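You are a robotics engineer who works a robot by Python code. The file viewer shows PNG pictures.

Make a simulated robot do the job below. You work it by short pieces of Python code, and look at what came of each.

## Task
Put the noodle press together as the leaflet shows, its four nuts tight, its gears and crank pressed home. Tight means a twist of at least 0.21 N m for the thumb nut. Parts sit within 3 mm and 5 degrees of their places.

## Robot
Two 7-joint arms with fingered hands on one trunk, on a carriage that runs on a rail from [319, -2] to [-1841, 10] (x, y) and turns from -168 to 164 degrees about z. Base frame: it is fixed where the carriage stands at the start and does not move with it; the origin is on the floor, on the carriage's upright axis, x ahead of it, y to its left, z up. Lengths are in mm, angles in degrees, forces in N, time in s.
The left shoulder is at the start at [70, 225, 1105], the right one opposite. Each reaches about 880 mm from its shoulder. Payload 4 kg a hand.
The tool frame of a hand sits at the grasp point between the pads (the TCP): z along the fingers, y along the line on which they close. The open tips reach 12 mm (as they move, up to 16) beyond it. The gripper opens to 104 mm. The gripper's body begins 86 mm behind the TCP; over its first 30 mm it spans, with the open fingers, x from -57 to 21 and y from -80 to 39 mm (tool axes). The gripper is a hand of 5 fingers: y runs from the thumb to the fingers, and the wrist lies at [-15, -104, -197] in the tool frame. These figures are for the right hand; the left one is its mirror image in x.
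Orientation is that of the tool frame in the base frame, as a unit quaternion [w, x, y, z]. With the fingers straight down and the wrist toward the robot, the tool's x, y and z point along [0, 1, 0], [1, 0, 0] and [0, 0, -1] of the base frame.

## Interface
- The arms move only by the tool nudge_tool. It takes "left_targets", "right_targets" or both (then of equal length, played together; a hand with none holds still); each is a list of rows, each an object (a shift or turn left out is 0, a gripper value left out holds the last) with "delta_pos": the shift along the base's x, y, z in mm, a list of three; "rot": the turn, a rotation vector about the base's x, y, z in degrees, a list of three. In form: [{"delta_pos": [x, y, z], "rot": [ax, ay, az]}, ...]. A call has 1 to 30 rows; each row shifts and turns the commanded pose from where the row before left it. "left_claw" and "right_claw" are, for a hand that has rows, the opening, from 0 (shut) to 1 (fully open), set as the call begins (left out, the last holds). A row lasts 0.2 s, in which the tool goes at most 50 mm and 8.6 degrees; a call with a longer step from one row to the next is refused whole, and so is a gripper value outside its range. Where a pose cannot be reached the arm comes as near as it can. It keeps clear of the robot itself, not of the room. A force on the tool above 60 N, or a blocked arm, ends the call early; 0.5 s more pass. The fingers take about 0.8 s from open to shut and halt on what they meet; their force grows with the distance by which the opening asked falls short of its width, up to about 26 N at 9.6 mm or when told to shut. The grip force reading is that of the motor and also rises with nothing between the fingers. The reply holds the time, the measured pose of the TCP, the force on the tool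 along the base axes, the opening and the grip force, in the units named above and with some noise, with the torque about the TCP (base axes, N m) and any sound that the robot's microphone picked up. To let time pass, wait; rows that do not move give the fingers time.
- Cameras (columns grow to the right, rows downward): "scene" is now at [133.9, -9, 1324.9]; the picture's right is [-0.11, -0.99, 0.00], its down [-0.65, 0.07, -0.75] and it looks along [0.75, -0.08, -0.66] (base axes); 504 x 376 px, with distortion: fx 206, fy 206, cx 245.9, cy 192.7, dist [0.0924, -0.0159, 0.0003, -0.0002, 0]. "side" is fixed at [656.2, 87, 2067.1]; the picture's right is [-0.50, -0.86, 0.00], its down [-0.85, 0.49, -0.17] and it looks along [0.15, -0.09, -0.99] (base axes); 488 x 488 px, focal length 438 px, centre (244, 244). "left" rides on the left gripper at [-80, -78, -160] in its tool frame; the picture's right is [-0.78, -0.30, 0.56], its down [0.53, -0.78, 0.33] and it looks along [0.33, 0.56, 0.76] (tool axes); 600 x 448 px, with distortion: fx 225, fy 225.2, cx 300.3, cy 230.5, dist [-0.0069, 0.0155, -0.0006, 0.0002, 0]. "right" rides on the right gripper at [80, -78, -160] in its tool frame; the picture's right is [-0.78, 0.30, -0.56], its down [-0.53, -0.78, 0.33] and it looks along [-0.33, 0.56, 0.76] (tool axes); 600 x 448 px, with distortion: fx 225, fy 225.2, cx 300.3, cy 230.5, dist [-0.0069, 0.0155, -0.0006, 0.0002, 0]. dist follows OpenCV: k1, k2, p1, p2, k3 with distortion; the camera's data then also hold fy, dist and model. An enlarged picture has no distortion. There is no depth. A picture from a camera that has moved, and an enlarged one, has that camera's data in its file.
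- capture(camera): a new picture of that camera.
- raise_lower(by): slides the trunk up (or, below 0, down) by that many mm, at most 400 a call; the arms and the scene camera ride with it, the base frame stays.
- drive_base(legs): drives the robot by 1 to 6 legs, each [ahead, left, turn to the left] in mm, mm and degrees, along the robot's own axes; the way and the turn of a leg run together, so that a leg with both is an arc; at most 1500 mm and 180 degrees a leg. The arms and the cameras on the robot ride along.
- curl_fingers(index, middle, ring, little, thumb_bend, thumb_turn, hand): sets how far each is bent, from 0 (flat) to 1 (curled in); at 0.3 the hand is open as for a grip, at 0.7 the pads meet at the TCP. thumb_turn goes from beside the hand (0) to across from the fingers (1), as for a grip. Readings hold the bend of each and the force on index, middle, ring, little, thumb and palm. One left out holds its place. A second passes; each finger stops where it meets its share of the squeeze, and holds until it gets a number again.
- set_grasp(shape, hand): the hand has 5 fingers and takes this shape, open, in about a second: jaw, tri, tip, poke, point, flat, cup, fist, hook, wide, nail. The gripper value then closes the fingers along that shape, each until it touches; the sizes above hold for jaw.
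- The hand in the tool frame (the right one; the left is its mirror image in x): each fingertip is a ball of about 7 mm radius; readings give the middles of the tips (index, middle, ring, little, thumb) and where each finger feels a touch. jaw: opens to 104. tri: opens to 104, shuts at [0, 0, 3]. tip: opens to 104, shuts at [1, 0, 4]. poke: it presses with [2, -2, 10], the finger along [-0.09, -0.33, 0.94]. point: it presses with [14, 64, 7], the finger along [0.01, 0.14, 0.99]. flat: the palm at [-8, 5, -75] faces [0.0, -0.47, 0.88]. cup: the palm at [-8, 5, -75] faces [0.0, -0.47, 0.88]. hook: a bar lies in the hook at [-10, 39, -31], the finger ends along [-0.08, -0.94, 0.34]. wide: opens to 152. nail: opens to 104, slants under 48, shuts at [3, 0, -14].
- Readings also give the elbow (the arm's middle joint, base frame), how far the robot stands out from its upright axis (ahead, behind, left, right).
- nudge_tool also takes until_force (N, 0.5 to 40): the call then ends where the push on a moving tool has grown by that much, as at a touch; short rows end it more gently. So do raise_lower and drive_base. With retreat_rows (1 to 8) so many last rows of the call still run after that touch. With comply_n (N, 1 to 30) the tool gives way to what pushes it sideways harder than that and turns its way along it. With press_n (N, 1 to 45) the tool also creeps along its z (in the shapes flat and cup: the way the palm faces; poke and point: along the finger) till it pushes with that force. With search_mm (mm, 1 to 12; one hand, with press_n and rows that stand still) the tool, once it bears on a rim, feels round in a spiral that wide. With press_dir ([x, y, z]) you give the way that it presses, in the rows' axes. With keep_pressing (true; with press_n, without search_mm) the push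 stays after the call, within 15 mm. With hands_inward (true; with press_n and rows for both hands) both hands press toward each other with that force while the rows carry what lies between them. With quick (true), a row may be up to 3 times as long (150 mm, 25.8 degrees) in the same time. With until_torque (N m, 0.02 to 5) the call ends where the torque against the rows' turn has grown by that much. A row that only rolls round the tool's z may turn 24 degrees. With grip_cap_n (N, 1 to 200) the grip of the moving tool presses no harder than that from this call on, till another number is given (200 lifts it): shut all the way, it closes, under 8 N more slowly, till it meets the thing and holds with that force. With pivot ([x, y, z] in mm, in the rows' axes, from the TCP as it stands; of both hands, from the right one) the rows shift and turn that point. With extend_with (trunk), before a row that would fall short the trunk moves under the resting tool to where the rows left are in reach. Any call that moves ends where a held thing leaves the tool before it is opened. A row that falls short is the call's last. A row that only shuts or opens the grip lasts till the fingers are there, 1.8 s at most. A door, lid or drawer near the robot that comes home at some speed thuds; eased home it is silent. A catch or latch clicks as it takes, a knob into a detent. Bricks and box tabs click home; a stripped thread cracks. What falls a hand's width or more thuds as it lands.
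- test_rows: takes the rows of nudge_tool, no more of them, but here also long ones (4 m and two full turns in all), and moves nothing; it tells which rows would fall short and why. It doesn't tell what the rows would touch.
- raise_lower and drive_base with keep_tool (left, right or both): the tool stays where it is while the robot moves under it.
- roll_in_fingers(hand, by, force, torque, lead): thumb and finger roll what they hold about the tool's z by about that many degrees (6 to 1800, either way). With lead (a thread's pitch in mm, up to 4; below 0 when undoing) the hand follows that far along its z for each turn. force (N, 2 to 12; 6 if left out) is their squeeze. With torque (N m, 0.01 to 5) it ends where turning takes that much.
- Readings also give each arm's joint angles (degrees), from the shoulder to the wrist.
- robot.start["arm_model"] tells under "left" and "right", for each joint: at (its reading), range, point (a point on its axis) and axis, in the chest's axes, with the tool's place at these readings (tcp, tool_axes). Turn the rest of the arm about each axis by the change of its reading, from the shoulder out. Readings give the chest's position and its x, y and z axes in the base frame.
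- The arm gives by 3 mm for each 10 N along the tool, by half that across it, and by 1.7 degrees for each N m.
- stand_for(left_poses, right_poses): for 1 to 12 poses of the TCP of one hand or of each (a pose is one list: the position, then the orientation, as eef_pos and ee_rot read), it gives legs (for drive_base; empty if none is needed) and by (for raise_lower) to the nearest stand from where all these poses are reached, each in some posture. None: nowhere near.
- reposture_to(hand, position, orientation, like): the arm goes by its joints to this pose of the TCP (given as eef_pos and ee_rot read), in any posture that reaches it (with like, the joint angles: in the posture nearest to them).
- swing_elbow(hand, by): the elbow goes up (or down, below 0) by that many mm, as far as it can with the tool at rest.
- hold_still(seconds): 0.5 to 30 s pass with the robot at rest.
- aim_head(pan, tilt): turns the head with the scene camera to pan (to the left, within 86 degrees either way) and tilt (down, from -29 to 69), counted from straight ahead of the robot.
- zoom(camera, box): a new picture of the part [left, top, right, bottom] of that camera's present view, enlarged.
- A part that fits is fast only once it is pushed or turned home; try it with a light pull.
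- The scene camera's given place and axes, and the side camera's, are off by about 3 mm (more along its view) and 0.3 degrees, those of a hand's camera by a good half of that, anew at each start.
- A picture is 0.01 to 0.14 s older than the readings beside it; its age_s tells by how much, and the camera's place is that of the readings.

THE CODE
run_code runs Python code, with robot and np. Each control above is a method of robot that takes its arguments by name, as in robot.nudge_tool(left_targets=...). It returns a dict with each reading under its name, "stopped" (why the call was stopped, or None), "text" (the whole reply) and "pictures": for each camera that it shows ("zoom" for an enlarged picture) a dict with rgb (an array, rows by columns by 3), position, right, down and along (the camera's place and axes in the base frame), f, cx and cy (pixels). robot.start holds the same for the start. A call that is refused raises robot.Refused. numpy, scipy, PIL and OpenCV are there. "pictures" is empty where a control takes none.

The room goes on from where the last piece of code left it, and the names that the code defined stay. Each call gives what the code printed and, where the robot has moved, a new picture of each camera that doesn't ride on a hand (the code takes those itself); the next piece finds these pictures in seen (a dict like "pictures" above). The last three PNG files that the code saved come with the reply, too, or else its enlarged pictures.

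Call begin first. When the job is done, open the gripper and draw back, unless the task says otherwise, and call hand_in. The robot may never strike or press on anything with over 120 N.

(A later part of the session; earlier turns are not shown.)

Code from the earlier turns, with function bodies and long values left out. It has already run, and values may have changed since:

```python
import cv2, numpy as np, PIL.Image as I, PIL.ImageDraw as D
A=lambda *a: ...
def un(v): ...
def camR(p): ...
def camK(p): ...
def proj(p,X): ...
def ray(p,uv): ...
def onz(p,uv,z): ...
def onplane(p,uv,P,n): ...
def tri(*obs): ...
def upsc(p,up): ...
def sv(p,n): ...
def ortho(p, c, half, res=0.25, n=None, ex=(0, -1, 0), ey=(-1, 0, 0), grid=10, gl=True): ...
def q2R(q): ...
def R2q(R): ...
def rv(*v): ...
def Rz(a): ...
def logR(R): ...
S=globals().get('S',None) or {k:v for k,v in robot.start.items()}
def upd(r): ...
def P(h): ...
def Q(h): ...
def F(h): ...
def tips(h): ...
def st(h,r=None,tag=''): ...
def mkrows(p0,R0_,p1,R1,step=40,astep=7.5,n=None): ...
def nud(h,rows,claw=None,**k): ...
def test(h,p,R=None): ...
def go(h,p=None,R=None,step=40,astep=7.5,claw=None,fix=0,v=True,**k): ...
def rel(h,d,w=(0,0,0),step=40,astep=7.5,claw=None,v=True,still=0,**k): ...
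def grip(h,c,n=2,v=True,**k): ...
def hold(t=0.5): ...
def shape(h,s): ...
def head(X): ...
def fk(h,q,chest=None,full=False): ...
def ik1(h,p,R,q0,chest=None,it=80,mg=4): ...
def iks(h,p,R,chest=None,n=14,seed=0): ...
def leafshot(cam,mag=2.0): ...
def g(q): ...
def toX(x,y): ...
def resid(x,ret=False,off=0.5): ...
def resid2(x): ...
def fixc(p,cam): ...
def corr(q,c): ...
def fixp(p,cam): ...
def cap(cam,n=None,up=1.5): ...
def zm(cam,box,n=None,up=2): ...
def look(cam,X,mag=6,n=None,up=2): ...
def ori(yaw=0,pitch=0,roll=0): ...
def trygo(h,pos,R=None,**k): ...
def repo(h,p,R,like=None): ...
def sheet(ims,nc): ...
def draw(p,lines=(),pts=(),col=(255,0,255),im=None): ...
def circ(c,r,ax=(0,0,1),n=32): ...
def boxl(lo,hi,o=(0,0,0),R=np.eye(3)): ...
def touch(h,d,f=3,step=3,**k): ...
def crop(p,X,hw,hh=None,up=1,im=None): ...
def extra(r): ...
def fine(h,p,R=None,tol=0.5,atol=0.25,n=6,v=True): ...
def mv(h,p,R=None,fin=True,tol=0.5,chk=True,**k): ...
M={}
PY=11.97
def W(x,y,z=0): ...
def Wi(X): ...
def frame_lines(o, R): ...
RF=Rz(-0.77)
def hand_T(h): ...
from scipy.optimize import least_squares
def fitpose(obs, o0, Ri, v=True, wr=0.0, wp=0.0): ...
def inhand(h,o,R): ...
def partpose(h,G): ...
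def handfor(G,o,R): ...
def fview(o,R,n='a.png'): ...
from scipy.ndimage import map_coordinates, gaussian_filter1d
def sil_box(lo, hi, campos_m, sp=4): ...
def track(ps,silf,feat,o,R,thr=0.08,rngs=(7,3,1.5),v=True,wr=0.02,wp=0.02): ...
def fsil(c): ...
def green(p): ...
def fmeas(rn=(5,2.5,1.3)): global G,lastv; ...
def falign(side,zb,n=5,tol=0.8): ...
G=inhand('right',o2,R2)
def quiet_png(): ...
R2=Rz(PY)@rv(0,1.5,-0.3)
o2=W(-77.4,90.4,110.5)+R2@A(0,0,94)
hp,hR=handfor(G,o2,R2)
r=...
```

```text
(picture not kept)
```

```python
grip('right',0.38,3)
go('right',P('right')+A(0,0,50),step=12); go('right',P('right')+A(0,0,80),ori(95),step=25)
go('right',(900,-278,950),ori(89.25))
gp=M['F1f']+RF@A(73.5,0,-25)
head((990,-280,830))
mv('right',gp+A(0,0,60),ori(89.25),claw=0.32,tol=.8)
p=look('right',gp+A(-10,20,10),2,None,1.4); a=draw(p,frame_lines(M['F1f'],RF))
p=look('scene',gp+A(0,0,30),4,None,1.6); b=draw(p,frame_lines(M['F1f'],RF)); sv(sheet([a,b],2),'a.png')
```

```text
grip r p [790.9 168.7 829.2] rot [ -6.07 -17.28  96.69] F ('mean', [0.01, -0.04, -0.56]) T [0.0, -0.03, 0.05] gap 40.4 ff [0.0, 0.1, 0.1, 0.1, 0.1, 0.1]  
go err 2.8/0.1 r p [788.2 168.4 878.7] rot [ -6.07 -17.28  96.81] F [0.7 0.5 0.6] T [-0.01, -0.02, -0.01] gap 40.3 ff [0.1, 0.1, 0.0, 0.0, 0.0, 0.0]  
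go err 3.3/0.1 r p [791.4 167.6 958.7] rot [-0.09  0.09 95.04] F [ 0.  -0.1 -0.8] T [0.01, 0.01, 0.01] gap 40.3 ff [0.0, 0.1, 0.1, 0.0, 0.0, 0.1]  
go err 3.0/0.2 r p [ 899.7 -275.4  951.4] rot [-0.09  0.09 89.08] F [ 0.4 -0.3 -0.9] T [0.0, -0.04, 0.01] gap 40.3 ff [0.0, 0.1, 0.0, 0.1, 0.1, 0.0]  
fine 3 err [-0.05 -0.22  0.47]/0.23 r p [ 989.9 -278.1  880.3] rot [ 0.    0.18 89.08] F [ 0.1 -0.8  0. ] T [0.0, 0.0, -0.03] gap 32.0 ff [0.0, 0.0, 0.1, 0.1, 0.0, 0.0]
at 212 s; pictures: scene, side, a.png
```

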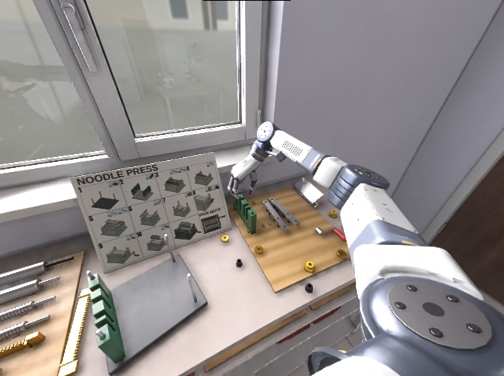

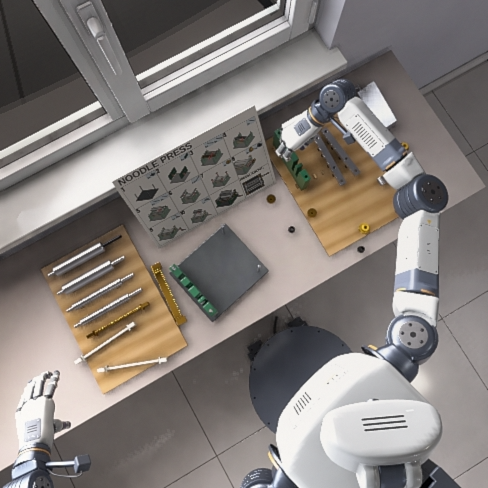

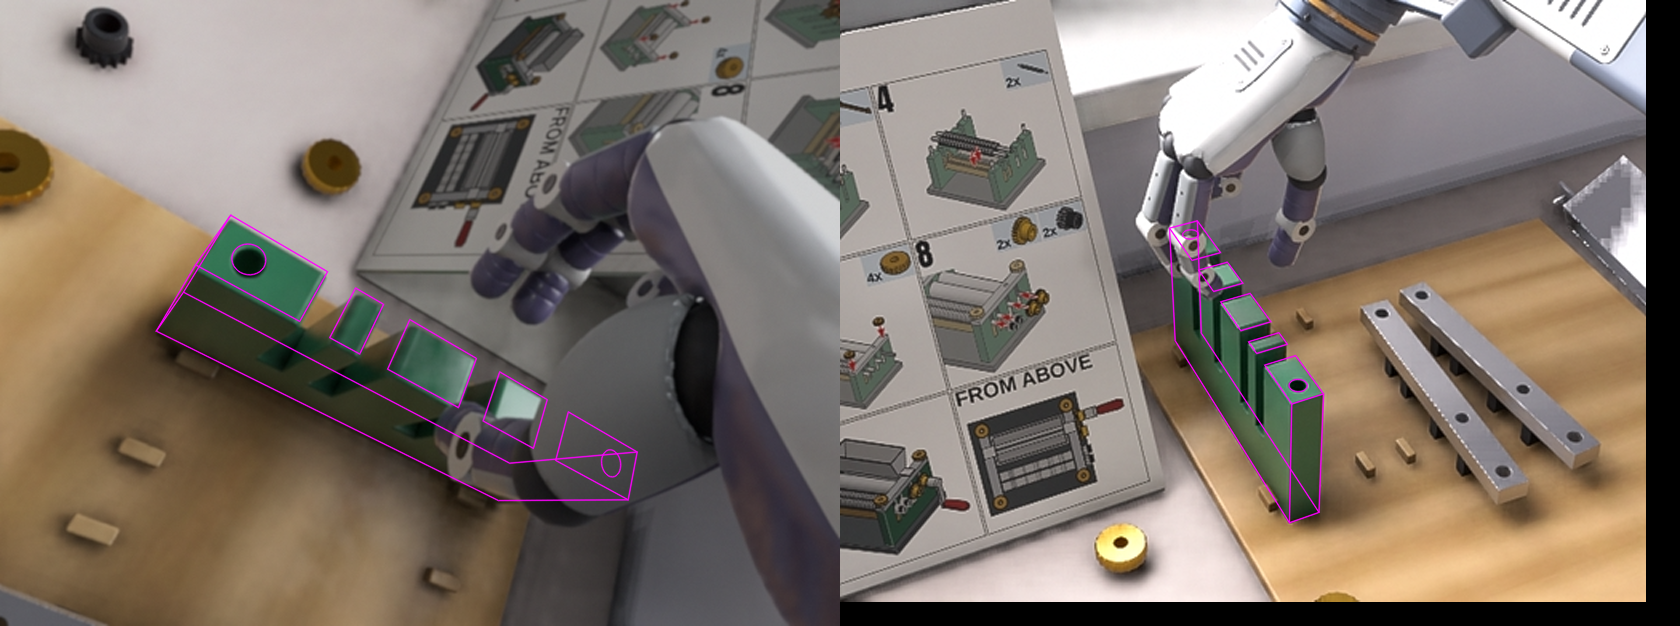

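```python
r=go('right',gp+A(0,0,1),ori(89.25),step=6,until_force=4)
assert not r['stopped']
fine('right',gp,ori(89.25),tol=.8,n=3)
grip('right',0.0,5); print(S['right_fingertips'])
G=inhand('right',M['F1f'],RF)
r=rel('right',(0,0,22),step=5,still=2); fmeas((7,4,2,1.3))
go('right',(975,-280,900),ori(89.3),step=12); fmeas((7,4,2,1.3))
go('right',(870,-280,960),ori(89.3),step=15); head((850,-150,920)); fmeas((7,4,2,1.3))
tgt=W(-77.7+73.5,-89.85,0); tgt[2]=878.8+69+40
go('right',(830,-200,990),ori(95),step=20); fmeas((7,4,2,1.3))
go('right',tgt,ori(90+PY),step=20); head(tgt-A(0,0,80)); fmeas((7,4,2,1.3))
sv(sheet([draw(q,frame_lines(*partpose('right',G))) for q in lastv],3),'a.png')
```

```text
go err 1.0/0.5 r p [ 990.  -276.9  820.8] rot [ 0.18  0.18 89.66] F [ 0.2 -0.2  0.6] T [0.03, -0.01, -0.02] gap 32.0 ff [0.1, 0.0, 0.1, 0.0, 0.1, 0.1]  
fine 2 err [ 0.25 -0.52 -0.13]/0.29 r p [ 990.2 -278.4  819.7] rot [ 0.    0.   89.54] F [ 0.2 -0.1  0.3] T [-0.02, -0.03, 0.01] gap 32.0 ff [0.1, 0.0, 0.0, 0.0, 0.0, 0.1]  
grip r p [ 990.4 -278.3  819.3] rot [-0.18  0.   89.31] F ('mean', [0.28, 0.46, 0.13]) T [0.01, -0.01, -0.02] gap 12.2 ff [12.6, 11.7, 0.0, 0.1, 24.1, 0.1]  
[[8.6, 13.8, 3.8], [-8.2, 14.8, 3.4], [-24.9, -6.1, -63.6], [-35.4, -7.6, -69.6], [-0.4, -15.7, 2.7]]
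rel r p [ 989.8 -278.5  840.8] rot [-0.09  0.09 89.43] F ('mean', [-0.19, -0.04, -7.15]) T [0.01, 0.01, -0.01] gap 12.3 ff [13.2, 11.1, 0.0, 0.1, 24.2, 0.0]  
trk n [44, 60, 38] mad 0.24
 t 220.8 rot [ -0.1    2.74 -12.35] holes [  24.23 -370.99   21.4 ] [ 175.86 -404.22   14.07]
go err 1.2/0.1 r p [ 974.7 -280.5  901. ] rot [-0.09  0.09 89.31] F [-0.6 -1.2 -7.3] T [-0.01, -0.01, -0.02] gap 11.5 ff [12.4, 11.7, 0.1, 0.1, 24.2, 0.0]  
trk n [77, 85, 42] mad 0.11
 t 222.5 rot [ -0.01   3.21 -14.38] holes [   7.92 -367.6    81.54] [ 158.21 -406.17   72.94]
go err 1.3/0.1 r p [ 869.1 -279.8  959.1] rot [-0.09  0.09 89.31] F [ 0.9  0.  -7.4] T [0.03, 0.04, 0.0] gap 12.3 ff [13.8, 11.0, 0.0, 0.0, 24.6, 0.0]  
trk n [75, 95, 30] mad 0.12
 t 225.9 rot [ -1.19   6.9  -15.86] holes [ -97.92 -343.26  142.63] [  50.45 -385.82  124.65]
go err 2.8/0.2 r p [ 830.4 -198.7  992.4] rot [ 0.    0.   94.81] F [-0.9  0.3 -7.4] T [0.01, 0.03, -0.03] gap 12.2 ff [12.3, 12.1, 0.0, 0.0, 24.2, 0.0]  
trk n [63, 86, 41] mad 0.18
 t 227.4 rot [-1.8   6.56 -8.13] holes [-120.64 -267.46  175.99] [  32.18 -289.67  158.63]
go err 1.8/0.1 r p [826.7  -7.8 986.5] rot [  0.09   0.09 101.93] F [ 0.8 -0.1 -6.3] T [0.04, 0.03, 0.03] gap 11.5 ff [10.2, 13.6, 0.0, 0.1, 23.7, 0.0]  
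trk n [51, 77, 55] mad 0.12
 t 231.1 rot [-1.22  6.86  4.15] holes [-83.4  -98.01 166.6 ] [ 70.48 -86.98 147.93]
at 231 s; pictures: scene, side, a.png
```

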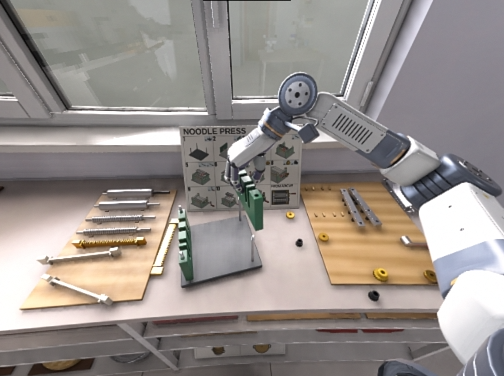

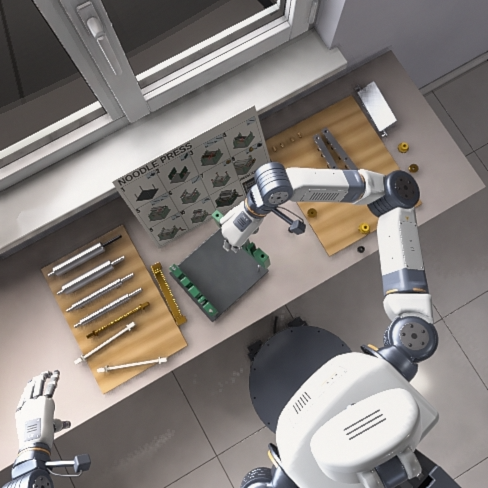

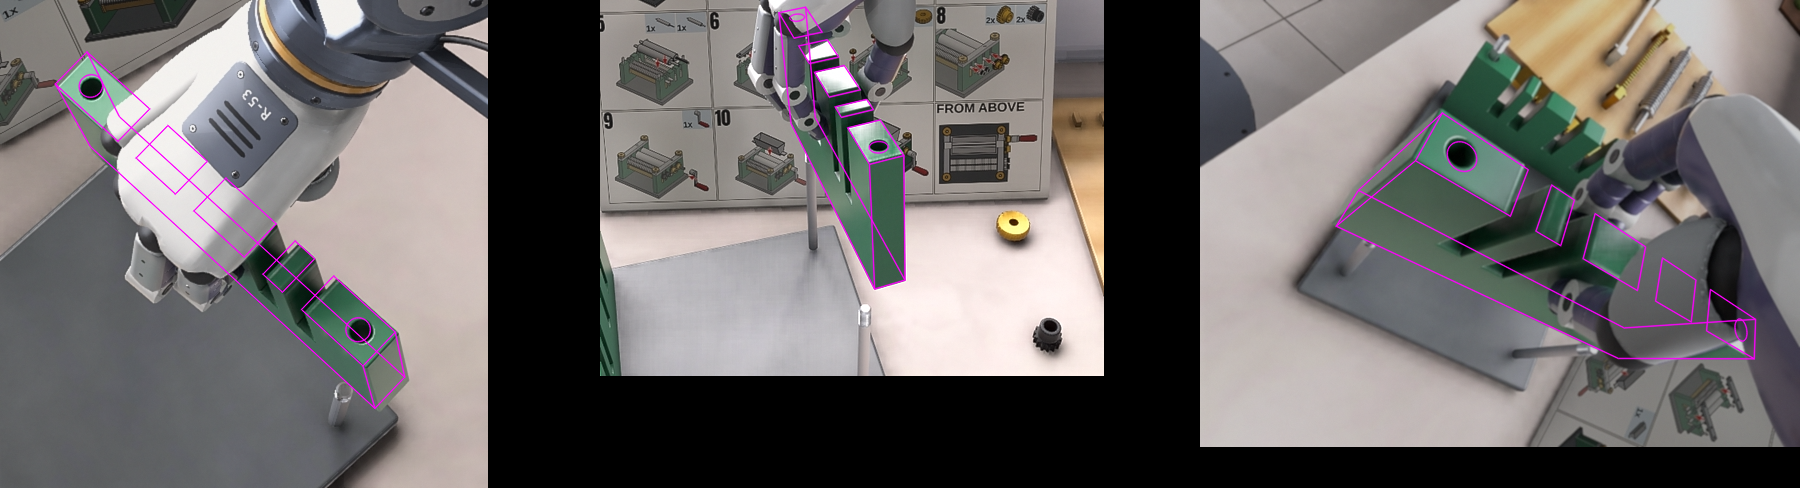

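```python
fmeas((3,2,1.3))
falign(-1,140,2)
ok=falign(-1,129,7)
if ok:
    r=touch('right',(0,0,-14),4,1.5); fmeas()
sv(sheet([draw(upsc(q,1.2),frame_lines(*partpose('right',G))) for q in lastv],3),'a.png')
```

```text
trk n [48, 76, 55] mad 0.11
 t 231.1 rot [-1.17  6.78  4.18] holes [-83.25 -97.99 166.4 ] [ 70.65 -86.88 147.95]
trk n [47, 77, 53] mad 0.12
 t 231.1 rot [-1.17  6.87  4.18] holes [-83.3  -98.01 166.42] [ 70.57 -86.9  147.74]
trk n [39, 62, 44] mad 0.12
 t 232.6 rot [ 1.35  2.15 -5.26] holes [-80.63 -80.97 146.05] [ 74.01 -95.14 140.07]
trk n [67, 57, 67] mad 0.26
 t 233.7 rot [ 0.01 -2.85 -0.35] holes [-73.83 -89.8  137.96] [ 81.37 -90.75 145.69]
trk n [59, 59, 74] mad 0.29
 t 234.5 rot [-0.39 -0.61  1.17] holes [-76.61 -91.72 125.93] [ 78.75 -88.53 127.57]
trk n [50, 58, 68] mad 0.13
 t 235.1 rot [-0.28  1.82  0.07] holes [-80.64 -89.62 132.35] [ 74.69 -89.45 127.42]
trk n [52, 59, 63] mad 0.26
 t 235.8 rot [ 0.18 -0.21  1.77] holes [-76.51 -92.53 128.86] [ 78.82 -87.74 129.44]
trk n [63, 53, 50] mad 0.24
 t 236.5 rot [-0.18 -2.27  0.61] holes [-74.94 -91.51 125.58] [ 80.33 -89.83 131.75]
trk n [49, 57, 78] mad 0.15
 t 237.3 rot [-0.31  2.44 -2.55] holes [-80.74 -85.92 132.98] [ 74.36 -92.84 126.38]
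trk n [50, 56, 74] mad 0.22
 t 238.1 rot [-0.82  0.89  0.26] holes [-78.79 -90.64 129.42] [ 76.58 -89.95 127.01]
at 239 s; pictures: scene, side
```

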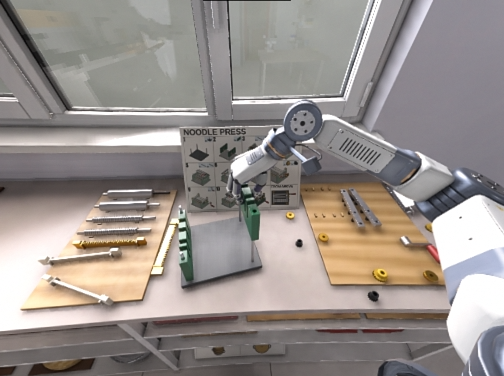

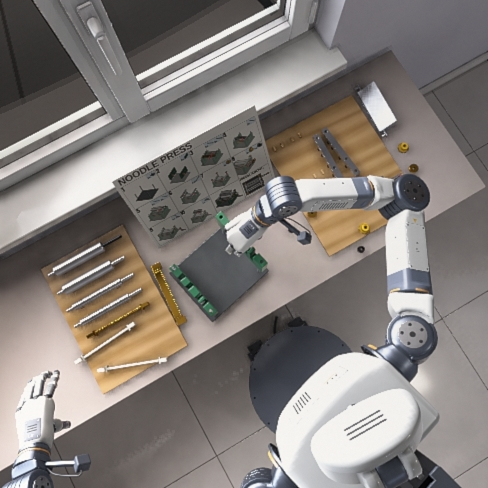

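```python
for i in range(3): hold(0.8); fmeas()
def falign(side,zb,n=5,tol=0.8):
    for i in range(n):
        o,R,a,b=fmeas()
        ea=a-A(-77.7,side*89.85,zb); eb=b-A(77.7,side*89.85,zb)
        if max(np.linalg.norm(ea[:2]),np.linalg.norm(eb[:2]))<tol and abs(ea[2]-eb[2])<3 and abs(ea[2])<4 and abs(logR(Rz(-PY)@R)[0])<.8: return True
        hp,hR=handfor(G,W(-77.7,side*89.85,zb+94),Rz(PY))
        nud('right',mkrows(A(0,0,0),np.eye(3),(hp-P('right'))*.8,rv(logR(hR@Q('right').T)*.8),n=3)); hold(1.2)
    return False
st('right'); print(S['right_fingertips']); quiet_png()
```

```text
trk n [56, 58, 74] mad 0.19
 t 239.5 rot [-0.1   0.96 -0.29] holes [-79.85 -90.23 128.78] [ 75.52 -91.01 126.17]
trk n [56, 57, 72] mad 0.13
 t 240.3 rot [-0.1   0.98 -0.31] holes [-79.99 -90.17 128.78] [ 75.38 -91.02 126.13]
trk n [56, 57, 72] mad 0.20
 t 241.1 rot [-0.02  0.12 -0.2 ] holes [-78.05 -90.31 127.8 ] [ 77.35 -90.86 127.48]
 r p [826.6 -10.4 954.7] rot [ -4.27  -8.55 102.  ] F [-0.4  0.3 -7.1] T [-0.03, 0.01, 0.02] gap 10.9 ff [12.5, 11.8, 0.0, 0.1, 24.3, 0.0]  
[[10.9, 14.1, 4.4], [-6.3, 14.6, 3.1], [-24.2, -3.9, -65.3], [-37.5, -5.7, -70.5], [2.5, -15.4, 3.4]]
at 241 s; pictures: scene, side, z.png
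```

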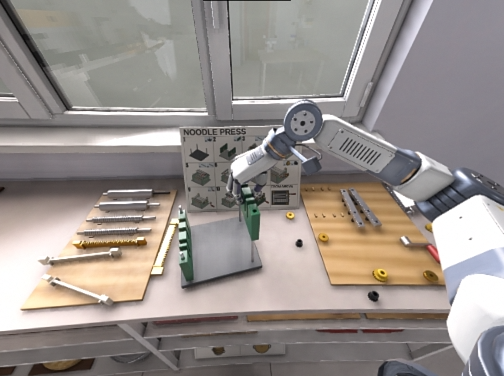

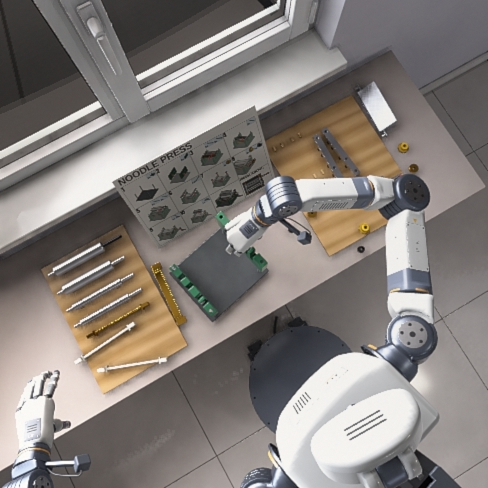

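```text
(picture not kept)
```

```python
nud('right',[{'delta_pos':[0,0.7,0]}]); hold(1); o,R,a,b=fmeas()
if np.linalg.norm(a[:2]-[-77.7,-89.85])<1.5 and np.linalg.norm(b[:2]-[77.7,-89.85])<1.5:
    r=touch('right',(0,0,-12),4,1.5); fmeas()
quiet_png()
```

```text
trk n [53, 58, 74] mad 0.15
 t 242.5 rot [-0.15  0.93 -0.28] holes [-80.01 -89.11 129.26] [ 75.37 -89.87 126.75]
at 243 s; pictures: scene, side, z.png
```

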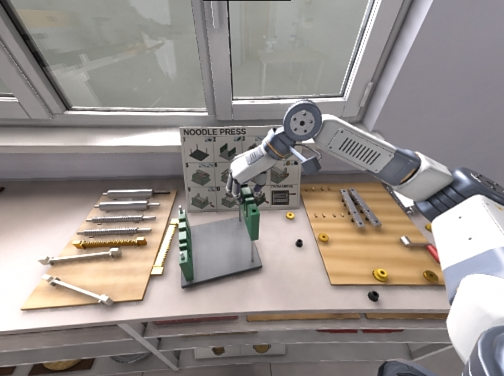

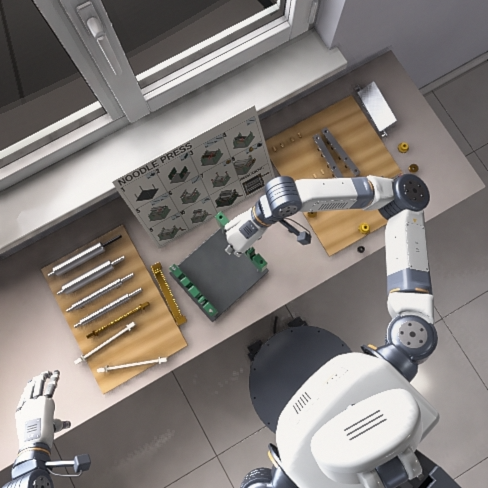

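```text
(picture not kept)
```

```python
nud('right',[{'delta_pos':[0.8,0,0]}]); hold(1); fmeas()
r=touch('right',(0,0,-12),4,1.5); fmeas()
quiet_png()
```

```text
trk n [53, 56, 75] mad 0.26
 t 244.0 rot [-0.04 -0.25 -0.14] holes [-76.65 -89.18 129.26] [ 78.74 -89.55 129.94]
touch r p [825.   -8.4 951.2] rot [ -4.37  -8.64 101.99] F [ 0.5 -0.6 -5.4] T [0.01, -0.01, 0.06] gap 11.3 ff [12.6, 11.7, 0.1, 0.0, 24.5, 0.0] STOP stopped in row 6 (right hand): the force on the tool changed by as much as was asked; the commanded pose now lies on the row's line, as far along as the tool got 
trk n [81, 59, 59] mad 0.30
 t 245.7 rot [-0.28 -2.34 -0.17] holes [-75.76 -89.5  122.21] [ 79.51 -89.95 128.55]
at 246 s; pictures: scene, side, z.png
```

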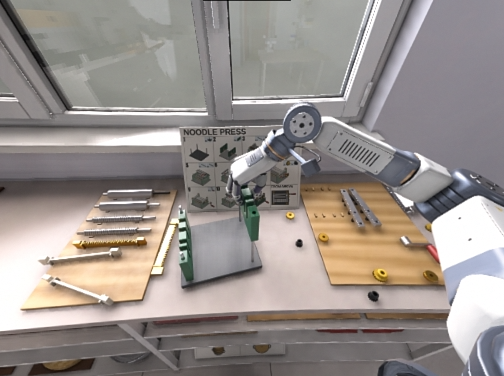

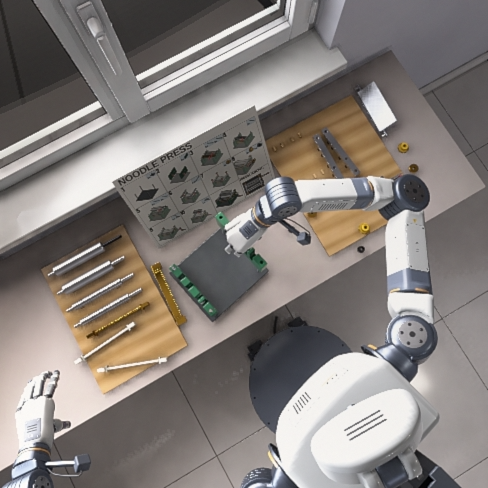

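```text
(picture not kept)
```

```python
for i in range(3): r=hold(0.7); fmeas()
st('right',r)
a=look('scene',W(-77.7,-89.85,125),6,None,1.3); b=look('right',W(77.7,-89.85,125),6,None,1.1);c=look('right',W(-77.7,-89.85,125),6,None,1.1)
sv(sheet([draw(q,frame_lines(*partpose('right',G))) for q in (a,b,c)],3),'a.png')
```

```text
trk n [75, 59, 61] mad 0.26
 t 246.4 rot [-0.44 -2.05 -0.24] holes [-76.09 -89.4  122.57] [ 79.21 -90.04 128.12]
trk n [84, 58, 59] mad 0.27
 t 247.1 rot [-0.53 -2.44 -0.14] holes [-75.64 -89.6  122.17] [ 79.62 -89.95 128.79]
trk n [87, 59, 57] mad 0.24
 t 247.8 rot [-0.92 -2.94  0.12] holes [-74.86 -90.4  121.65] [ 80.33 -90.01 129.6 ]
 r p [825.3  -8.4 951.3] rot [ -4.37  -8.64 101.99] F ('mean', [-0.25, 0.02, -5.58]) T [0.02, -0.02, 0.0] gap 11.4 ff [12.2, 12.0, 0.0, 0.0, 23.8, 0.1]
at 248 s; pictures: scene, side, a.png
```

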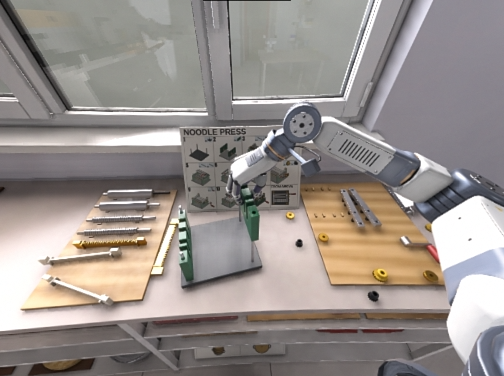

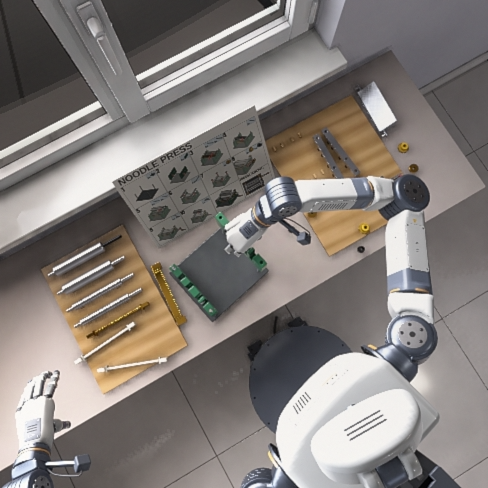

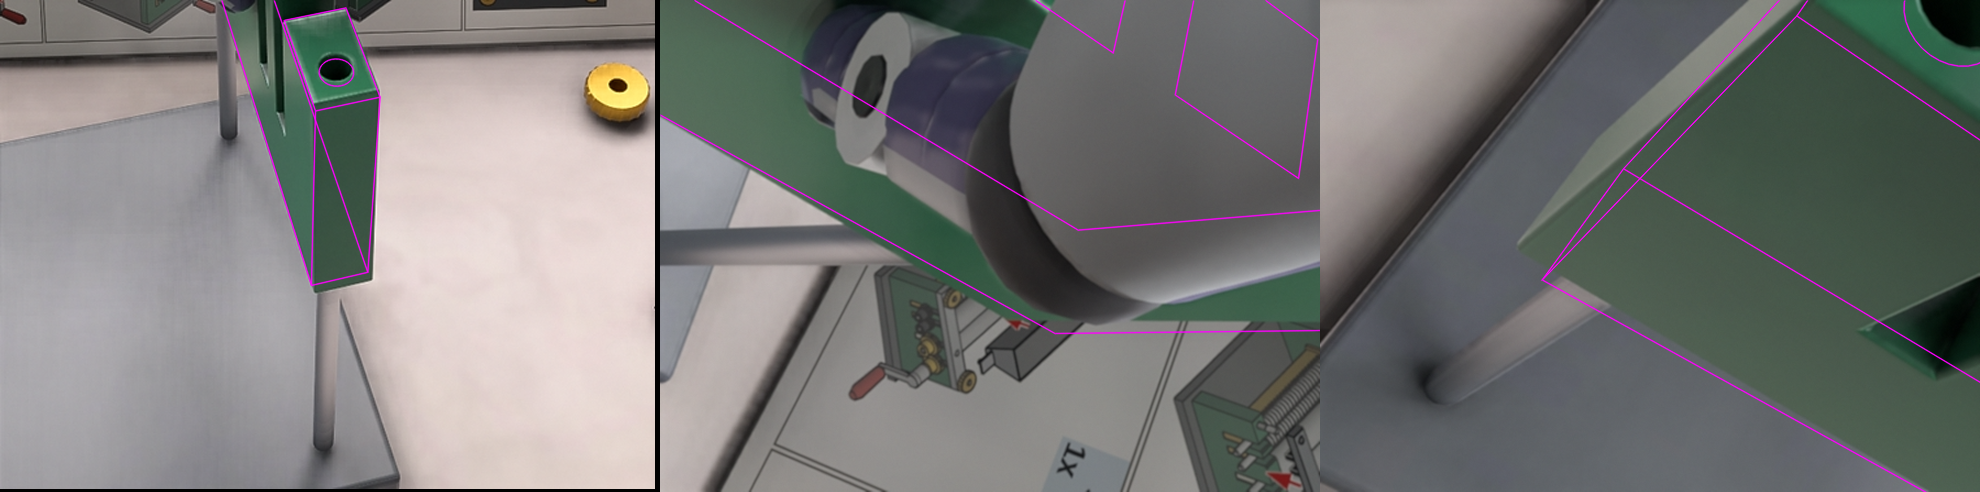

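```python
rel('right',(0,0,7),step=2); hold(1)
o,R=partpose('right',G)
vv=[look('side',o+R@A(70,0,-40),6,None,1),look('scene',o+R@A(40,0,-60),4,None,1),look('right',o+R@A(40,0,-40),2,None,1)]
def green(p):
    im=cv2.GaussianBlur(np.asarray(p['rgb']).astype('float32'),(0,0),.8); return np.clip((im[...,1]-np.maximum(im[...,0],im[...,2]))/(im[...,1]+50),-.04,.04)
ims=[np.dstack([(green(q)+.04)/.08*255]*3) for q in vv]
o2,R2=track(vv,fsil,green,o,R,thr=.0,rngs=(7,4,2,1.3),wp=.1,wr=.05)
print(logR(Rz(-PY)@R2),Wi(o2+R2@A(0,0,-94)),Wi(o2+R2@A(155.4,0,-94)))
sv(sheet([draw(q,frame_lines(o2,R2)) for q in vv]+ims,3),'a.png')
```

```text
rel r p [826.5  -8.1 957.8] rot [ -4.37  -8.64 101.99] F [ 0.   0.  -7.8] T [-0.01, 0.01, -0.01] gap 11.4 ff [12.1, 11.6, 0.0, 0.1, 23.6, 0.0]  
trk n [95, 78, 72] mad 0.26
[-0.96  3.39  0.78] [-83.27 -92.16 131.62] [ 71.85 -90.12 122.41]
at 250 s; pictures: scene, side, a.png
```

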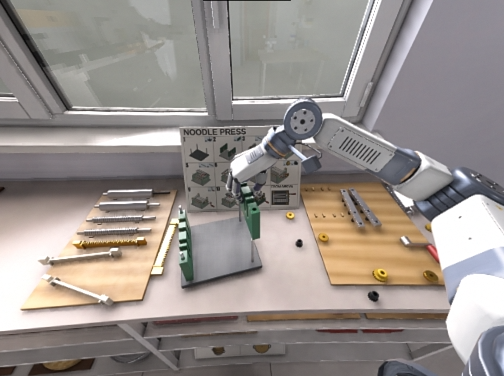

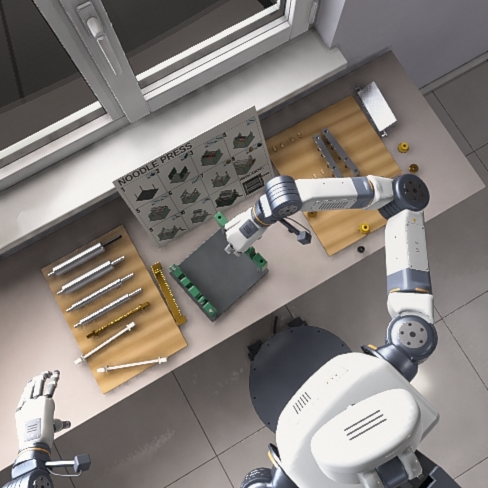

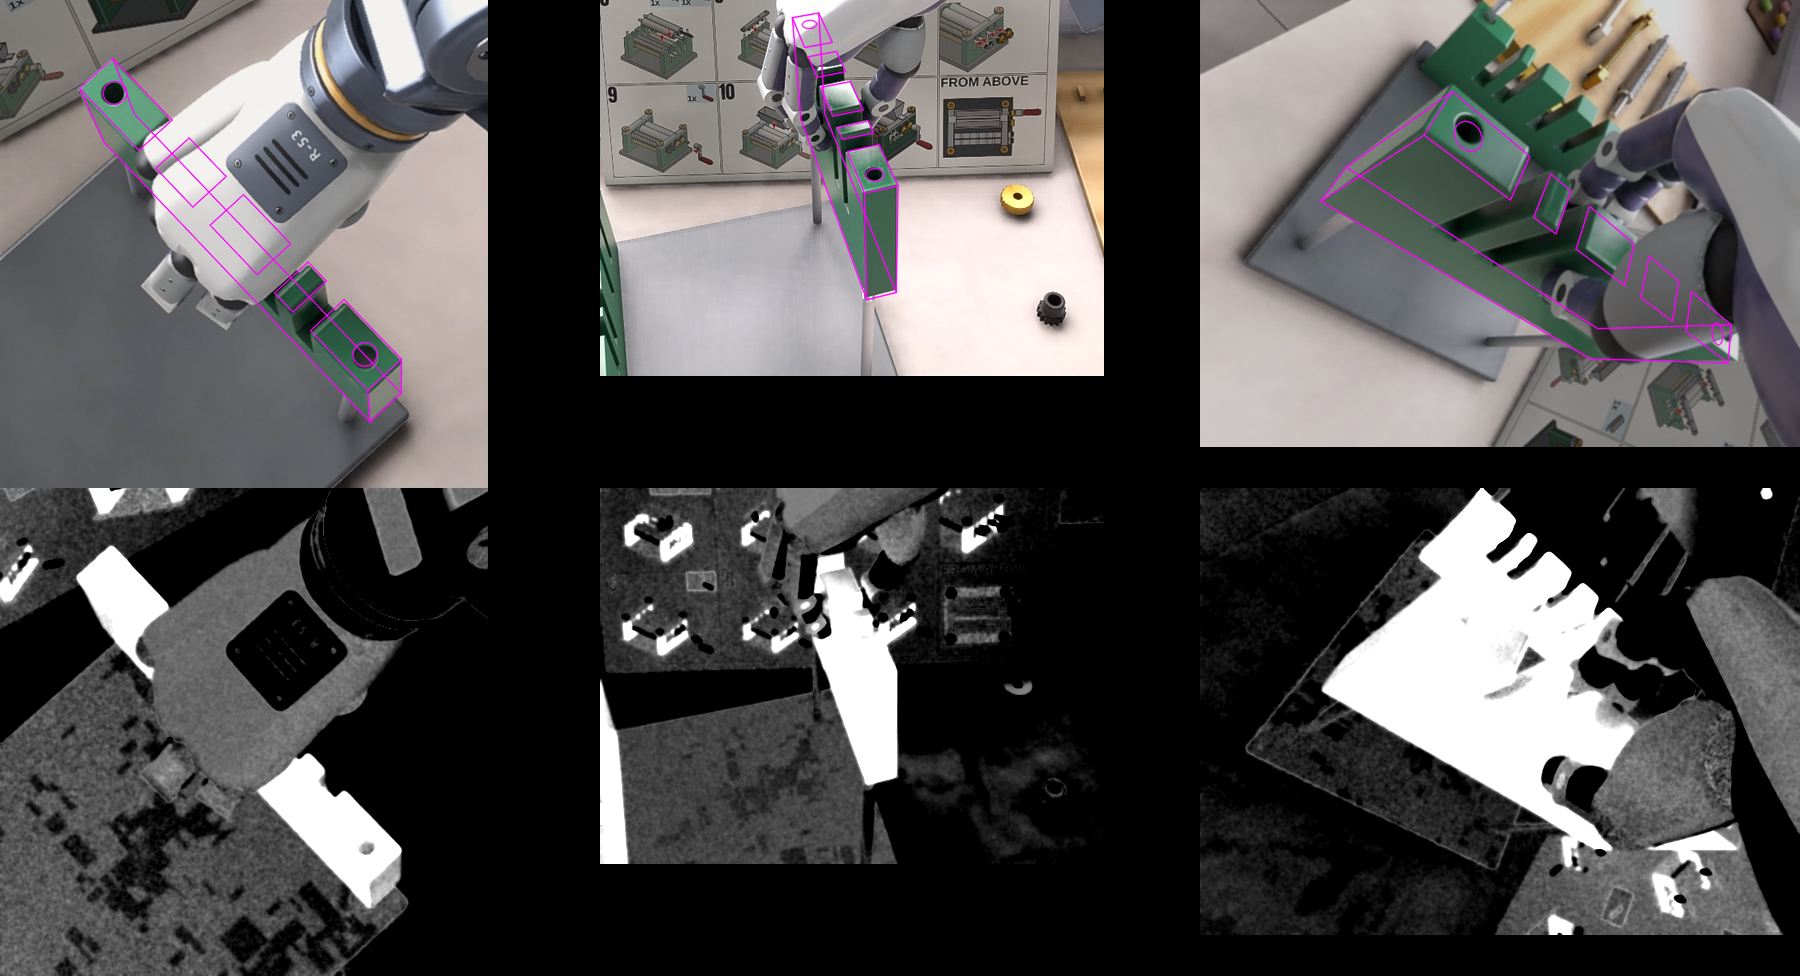

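```python
src6c=r'''
def track2(items,o,R,rngs=(7,3,1.5),v=True,wr=0.05,wp=0.05):
    # items: (picture, feature image, sample fn, threshold, min step)
    o=A(o)
    for rng in rngs:
        data=[]
        for p,Fm,silf,thr,stp in items:
            sm=silf(R.T@(p['position']-o))
            if not sm: continue
            m=A([s[0] for s in sm]);d=A([s[1] for s in sm]);nn=A([s[2] for s in sm])
            X=o+m@R.T; uv=proj(p,X); t=proj(p,X+d@R.T*.5)-uv; t/=np.linalg.norm(t,axis=1)[:,None]+1e-9
            n=np.c_[-t[:,1],t[:,0]]; sg=np.sign(((proj(p,X+nn@R.T*.5)-uv)*n).sum(1)); n*=sg[:,None]
            sc=p['f']/((X-p['position'])@p['along']); s=np.arange(-rng-1.2,rng+1.21,.2)
            pp=uv[:,None,:]+n[:,None,:]*(s[None,:,None]*sc[:,None,None])
            pr=map_coordinates(Fm,[pp[...,1],pp[...,0]],order=1,cval=np.nan)
            ok=~np.isnan(pr).any(1); pr=np.nan_to_num(pr); g=-gaussian_filter1d(pr,2,axis=1,order=1)
            k=g[:,6:-6].argmax(1)+6; ii=np.arange(len(k))
            ins=pr[ii,k-6];outs=pr[ii,k+6]
            ok&=(ins-outs>stp)&(k>6)&(k<len(s)-7)
            if thr is not None: ok&=(ins>thr)&(outs<thr)
            data.append((p,m[ok],(uv+n*(s[k]*sc)[:,None])[ok],n[ok],sc[ok]))
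        def f(x):
            R2=rv(x[3:])@R; return np.r_[np.concatenate([((proj(p,o+x[:3]+m@R2.T)-u)*n).sum(1)/sc for p,m,u,n,sc in data if len(m)]),x[:3]*wp,x[3:]*wr]
        s_=least_squares(f,np.zeros(6),loss='soft_l1',f_scale=rng/5,max_nfev=20); o=o+s_.x[:3]; R=rv(s_.x[3:])@R
    if v: print('trk n',[len(d[1]) for d in data],'mad %.2f'%np.median(np.abs(s_.fun)))
    return o,R
def gsil(p):
    im=cv2.GaussianBlur(np.asarray(p['rgb']).astype('float32'),(0,0),.7); return np.clip((im[...,1]-np.maximum(im[...,0],im[...,2]))/(im[...,1]+50),-.05,.08)
def lum(p): return np.log(np.asarray(p['rgb']).astype('float32').mean(2)+25)
def circs(cs,r,out=-1,n=16,R=np.eye(3)):
    L=[]
    for c in cs:
        for a in np.linspace(0,2*np.pi,n,endpoint=False):
            u=R@A(np.cos(a),np.sin(a),0); L.append((A(c)+r*u,R@A(-np.sin(a),np.cos(a),0),out*u))
    return L
def fsil0(c):
    L=sil_box((-11.8,-9.6,-94),(167.3,9.6,0),c)
    return [s for s in L if s[0][2]<-1 or s[0][0]<21 or s[0][0]>131]
def fitems(vv):
    return [(p,gsil(p),fsil0,0.0,.03) for p in vv]+[(p,lum(p),(lambda c,k=k:circs([(0,0,0),(155.4,0,0)][:k],4.7)),None,.35) for p,k in zip(vv,(2,1,1))]
'''
open('lib6.py','a').write(src6c); exec(src6c)
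o2,R2=track2(fitems(vv),o2,R2,rngs=(4,3,2,1.3))
print(logR(Rz(-PY)@R2),Wi(o2+R2@A(0,0,-94)),Wi(o2+R2@A(155.4,0,-94)))
def fshow(vv,o2,R2,n='a.png'):
    ims=[]
    for q in vv:
        q=upsc(q,2.5); im=draw(q,frame_lines(o2,R2))
        for m in [(0,0,0),(-11,0,-94),(160,0,-20)]: ims.append(crop(q,o2+R2@A(m),130,110,1,im))
    sv(sheet(ims,5),n)
fshow(vv,o2,R2)
```

```text
trk n [96, 68, 71, 30, 16, 16] mad 0.24
[-1.56  3.04  0.83] [-83.18 -92.36 133.09] [ 71.98 -90.22 124.81]
at 250 s; pictures: a.png
```

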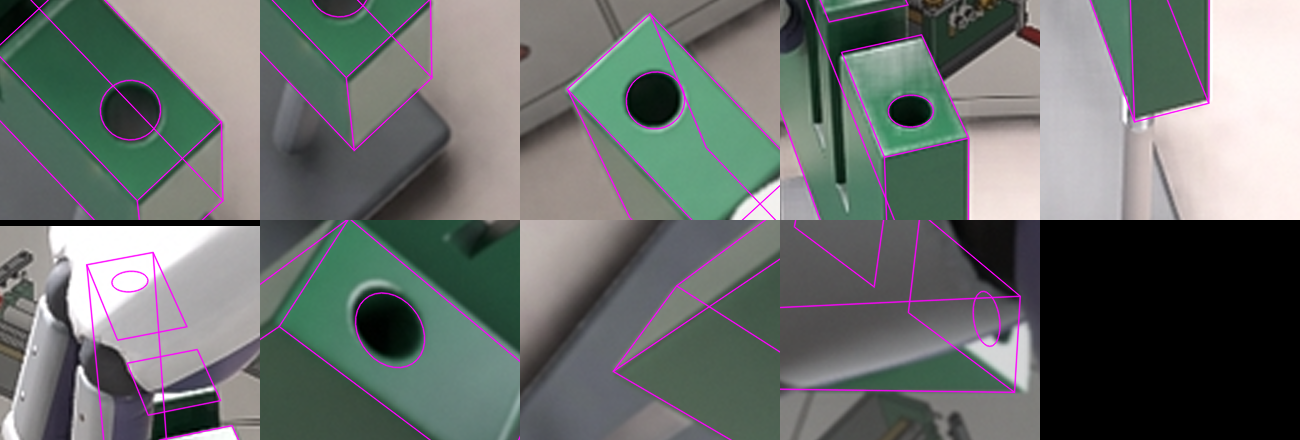

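```python
G=inhand('right',o2,R2)
def fmeas(rn=(4,2.5,1.3)):
    global G,lastv
    o,R=partpose('right',G)
    lastv=[look('side',o+R@A(70,0,-40),6,None,1),look('scene',o+R@A(40,0,-60),4,None,1),look('right',o+R@A(40,0,-40),2,None,1)]
    o,R=track2(fitems(lastv),o,R,rngs=rn); G=inhand('right',o,R)
    a,b=Wi(o+R@A(0,0,-94)),Wi(o+R@A(155.4,0,-94)); print(' t',S['t'],'rot',logR(Rz(-PY)@R),'holes',a,b)
    return o,R,a,b
rel('right',(0,0,4),step=2)
ok=falign(-1,129,7)
if ok:
    r=touch('right',(0,0,-14),4,1.5); fmeas()
fshow(lastv,*partpose('right',G))
```

```text
rel r p [827.4  -8.3 961.8] rot [ -4.37  -8.64 101.99] F [ 0.8 -0.1 -7.2] T [0.0, 0.01, 0.02] gap 11.3 ff [11.7, 12.2, 0.0, 0.1, 23.7, 0.1]  
trk n [96, 61, 71, 30, 14, 16] mad 0.28
 t 250.4 rot [-1.67  3.19  0.89] holes [-82.74 -92.81 135.63] [ 72.4  -90.52 126.94]
trk n [97, 65, 71, 25, 16, 16] mad 0.24
 t 252.6 rot [-0.59  1.12  0.11] holes [-78.57 -91.33 131.38] [ 76.8  -91.06 128.33]
trk n [96, 67, 74, 27, 16, 16] mad 0.13
 t 254.6 rot [ 0.82 -0.44 -0.91] holes [-76.33 -87.77 130.54] [ 79.05 -90.24 131.72]
trk n [96, 67, 75, 20, 16, 16] mad 0.12
 t 256.6 rot [-0.14 -0.35  1.52] holes [-76.36 -91.85 129.93] [ 78.98 -87.73 130.89]
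trk n [72, 56, 48, 20, 16, 16] mad 0.33
 t 258.6 rot [0.18 0.17 2.32] holes [-77.73 -93.59 130.17] [ 77.54 -87.31 129.73]
trk n [96, 67, 75, 32, 16, 16] mad 0.22
 t 261.0 rot [ 1.15  0.76 -3.51] holes [-79.98 -83.72 128.96] [ 75.11 -93.22 126.8 ]
trk n [96, 67, 73, 25, 16, 16] mad 0.24
 t 263.0 rot [ 0.37  0.67 -1.2 ] holes [-78.52 -87.93 128.77] [ 76.83 -91.18 126.95]
at 265 s; pictures: scene, side, a.png
```

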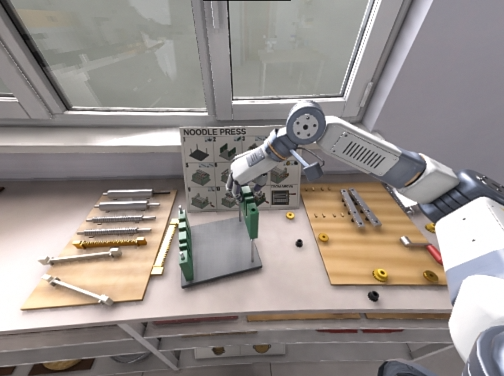

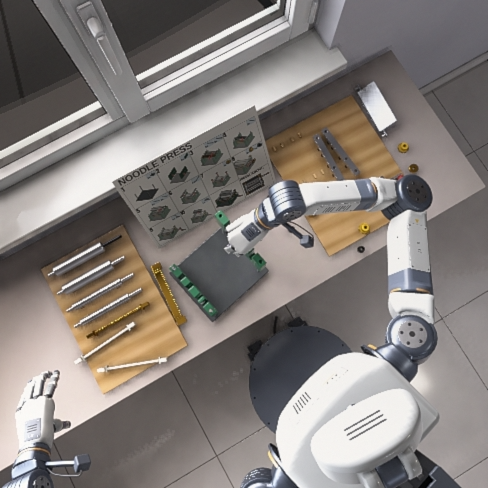

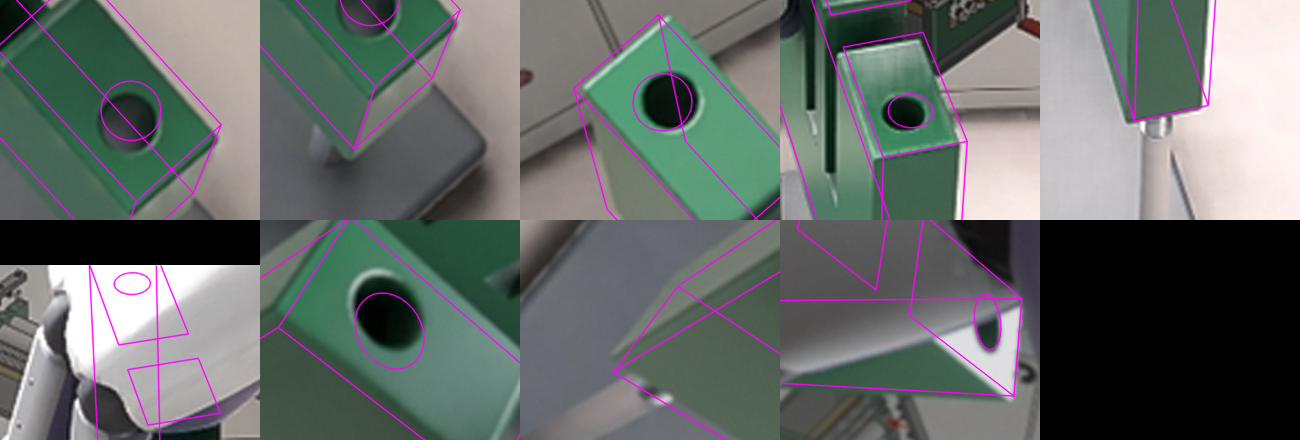

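```python
import io,contextlib
def silent(f,*a,**k):
    with contextlib.redirect_stdout(io.StringIO()): return f(*a,**k)
for i in range(10):
    hold(0.5); o,R,a,b=silent(fmeas); print(S['t'],logR(Rz(-PY)@R),a,b,S['right_finger forces'][:2],S['right_fingertips'][0],S['right_fingertips'][1])
quiet_png()
```

```text
265.5 [-0.27  1.14 -0.94] [-78.32 -89.12 129.32] [ 77.03 -91.68 126.23] [12.8, 11.3] [7.3, 12.8, 4.0] [-10.6, 12.1, 3.9]
266.0 [-0.29  1.31 -0.84] [-78.37 -89.25 129.13] [ 76.98 -91.55 125.58] [13.0, 11.1] [7.3, 12.8, 4.0] [-10.6, 12.1, 3.9]
266.5 [-0.57  1.13 -0.12] [-77.96 -90.56 129.37] [ 77.41 -90.91 126.31] [12.3, 11.9] [7.3, 12.8, 4.0] [-10.6, 12.1, 3.9]
267.0 [-0.88  1.34  0.74] [-77.85 -91.81 129.32] [ 77.49 -89.83 125.68] [12.4, 11.9] [7.3, 12.8, 4.0] [-10.6, 12.1, 3.9]
267.5 [-0.92  1.3   0.73] [-77.83 -91.82 129.27] [ 77.51 -89.87 125.73] [12.3, 11.7] [7.3, 12.8, 4.0] [-10.6, 12.1, 3.9]
268.0 [-0.88  1.29  0.73] [-77.8  -91.79 129.3 ] [ 77.55 -89.85 125.78] [12.2, 11.8] [7.3, 12.8, 4.0] [-10.6, 12.1, 3.9]
268.5 [-0.89  1.32  0.72] [-77.84 -91.81 129.28] [ 77.5  -89.89 125.67] [12.4, 11.7] [7.3, 12.8, 4.0] [-10.6, 12.1, 3.9]
269.0 [-0.88  1.29  0.71] [-77.81 -91.78 129.32] [ 77.54 -89.89 125.8 ] [12.3, 11.8] [7.3, 12.8, 4.0] [-10.6, 12.1, 3.9]
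269.6 [-0.89  1.31  0.73] [-77.84 -91.81 129.29] [ 77.5  -89.85 125.72] [12.4, 11.7] [7.3, 12.8, 4.0] [-10.6, 12.1, 3.9]
270.1 [-0.9   1.32  0.74] [-77.81 -91.83 129.27] [ 77.53 -89.86 125.67] [12.4, 11.8] [7.3, 12.8, 4.0] [-10.6, 12.1, 3.9]
at 270 s; pictures: scene, side, z.png
```

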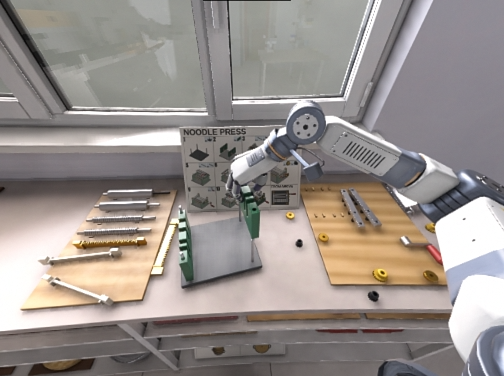

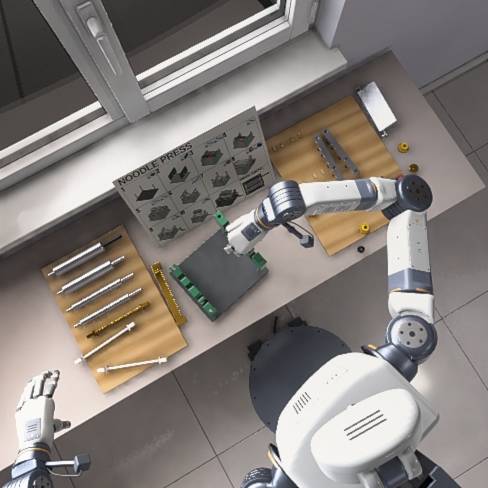

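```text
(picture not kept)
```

```python
r=nud('right',[{'delta_pos':[0,.1,-1]}]*5,until_force=4); st('right',r); hold(1); fmeas(); quiet_png()
```

```text
r p [827.3  -8.  951.7] rot [ -7.17 -12.57 102.35] F [ 0.1  0.4 -7.5] T [0.03, 0.08, 0.01] gap 11.7 ff [12.2, 12.0, 0.0, 0.1, 23.9, 0.0]  
trk n [17, 17, 35, 7, 16, 16] mad 0.25
 t 272.4 rot [-1.04  0.85  5.76] holes [-75.11 -99.94 126.96] [ 79.49 -84.37 124.51]
at 272 s; pictures: scene, side, z.png
```

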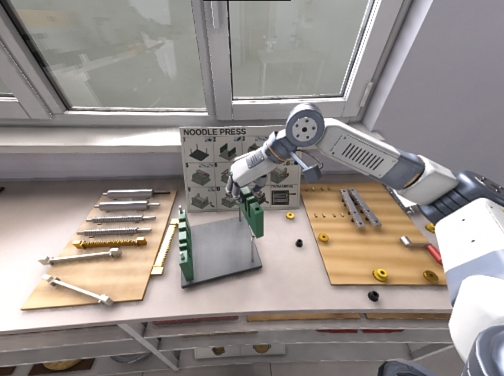

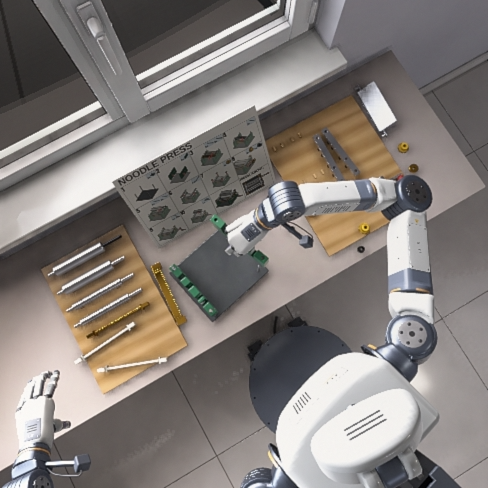

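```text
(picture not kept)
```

```python
rel('right',(0,0,7),step=2); hold(2); o,R,a,b=fmeas((12,8,5,3,1.3)); print(S['right_fingertips'],S['right_bend'],S['right_grasp_force'])
sv(sheet([draw(q,frame_lines(*partpose('right',G))) for q in lastv],3),'a.png')
```

```text
rel r p [828.1  -6.1 959.3] rot [ -7.08 -12.48 102.36] F [ 0.5 -1.4 -7.6] T [-0.04, 0.03, -0.01] gap 11.5 ff [11.8, 12.7, 0.0, 0.1, 24.1, 0.0]  
trk n [93, 67, 70, 26, 16, 16] mad 0.23
 t 275.7 rot [-0.42  1.82  1.06] holes [-80.28 -90.89 134.95] [ 75.02 -88.03 130.01]
[[9.2, 12.8, 3.7], [-8.0, 12.3, 2.8], [-24.2, -3.9, -65.3], [-37.5, -5.7, -70.5], [1.0, -16.1, 3.1]] [0.65, 0.65, 1.0, 1.0, 0.64, 1.0] 26.1
at 276 s; pictures: scene, side, a.png
```

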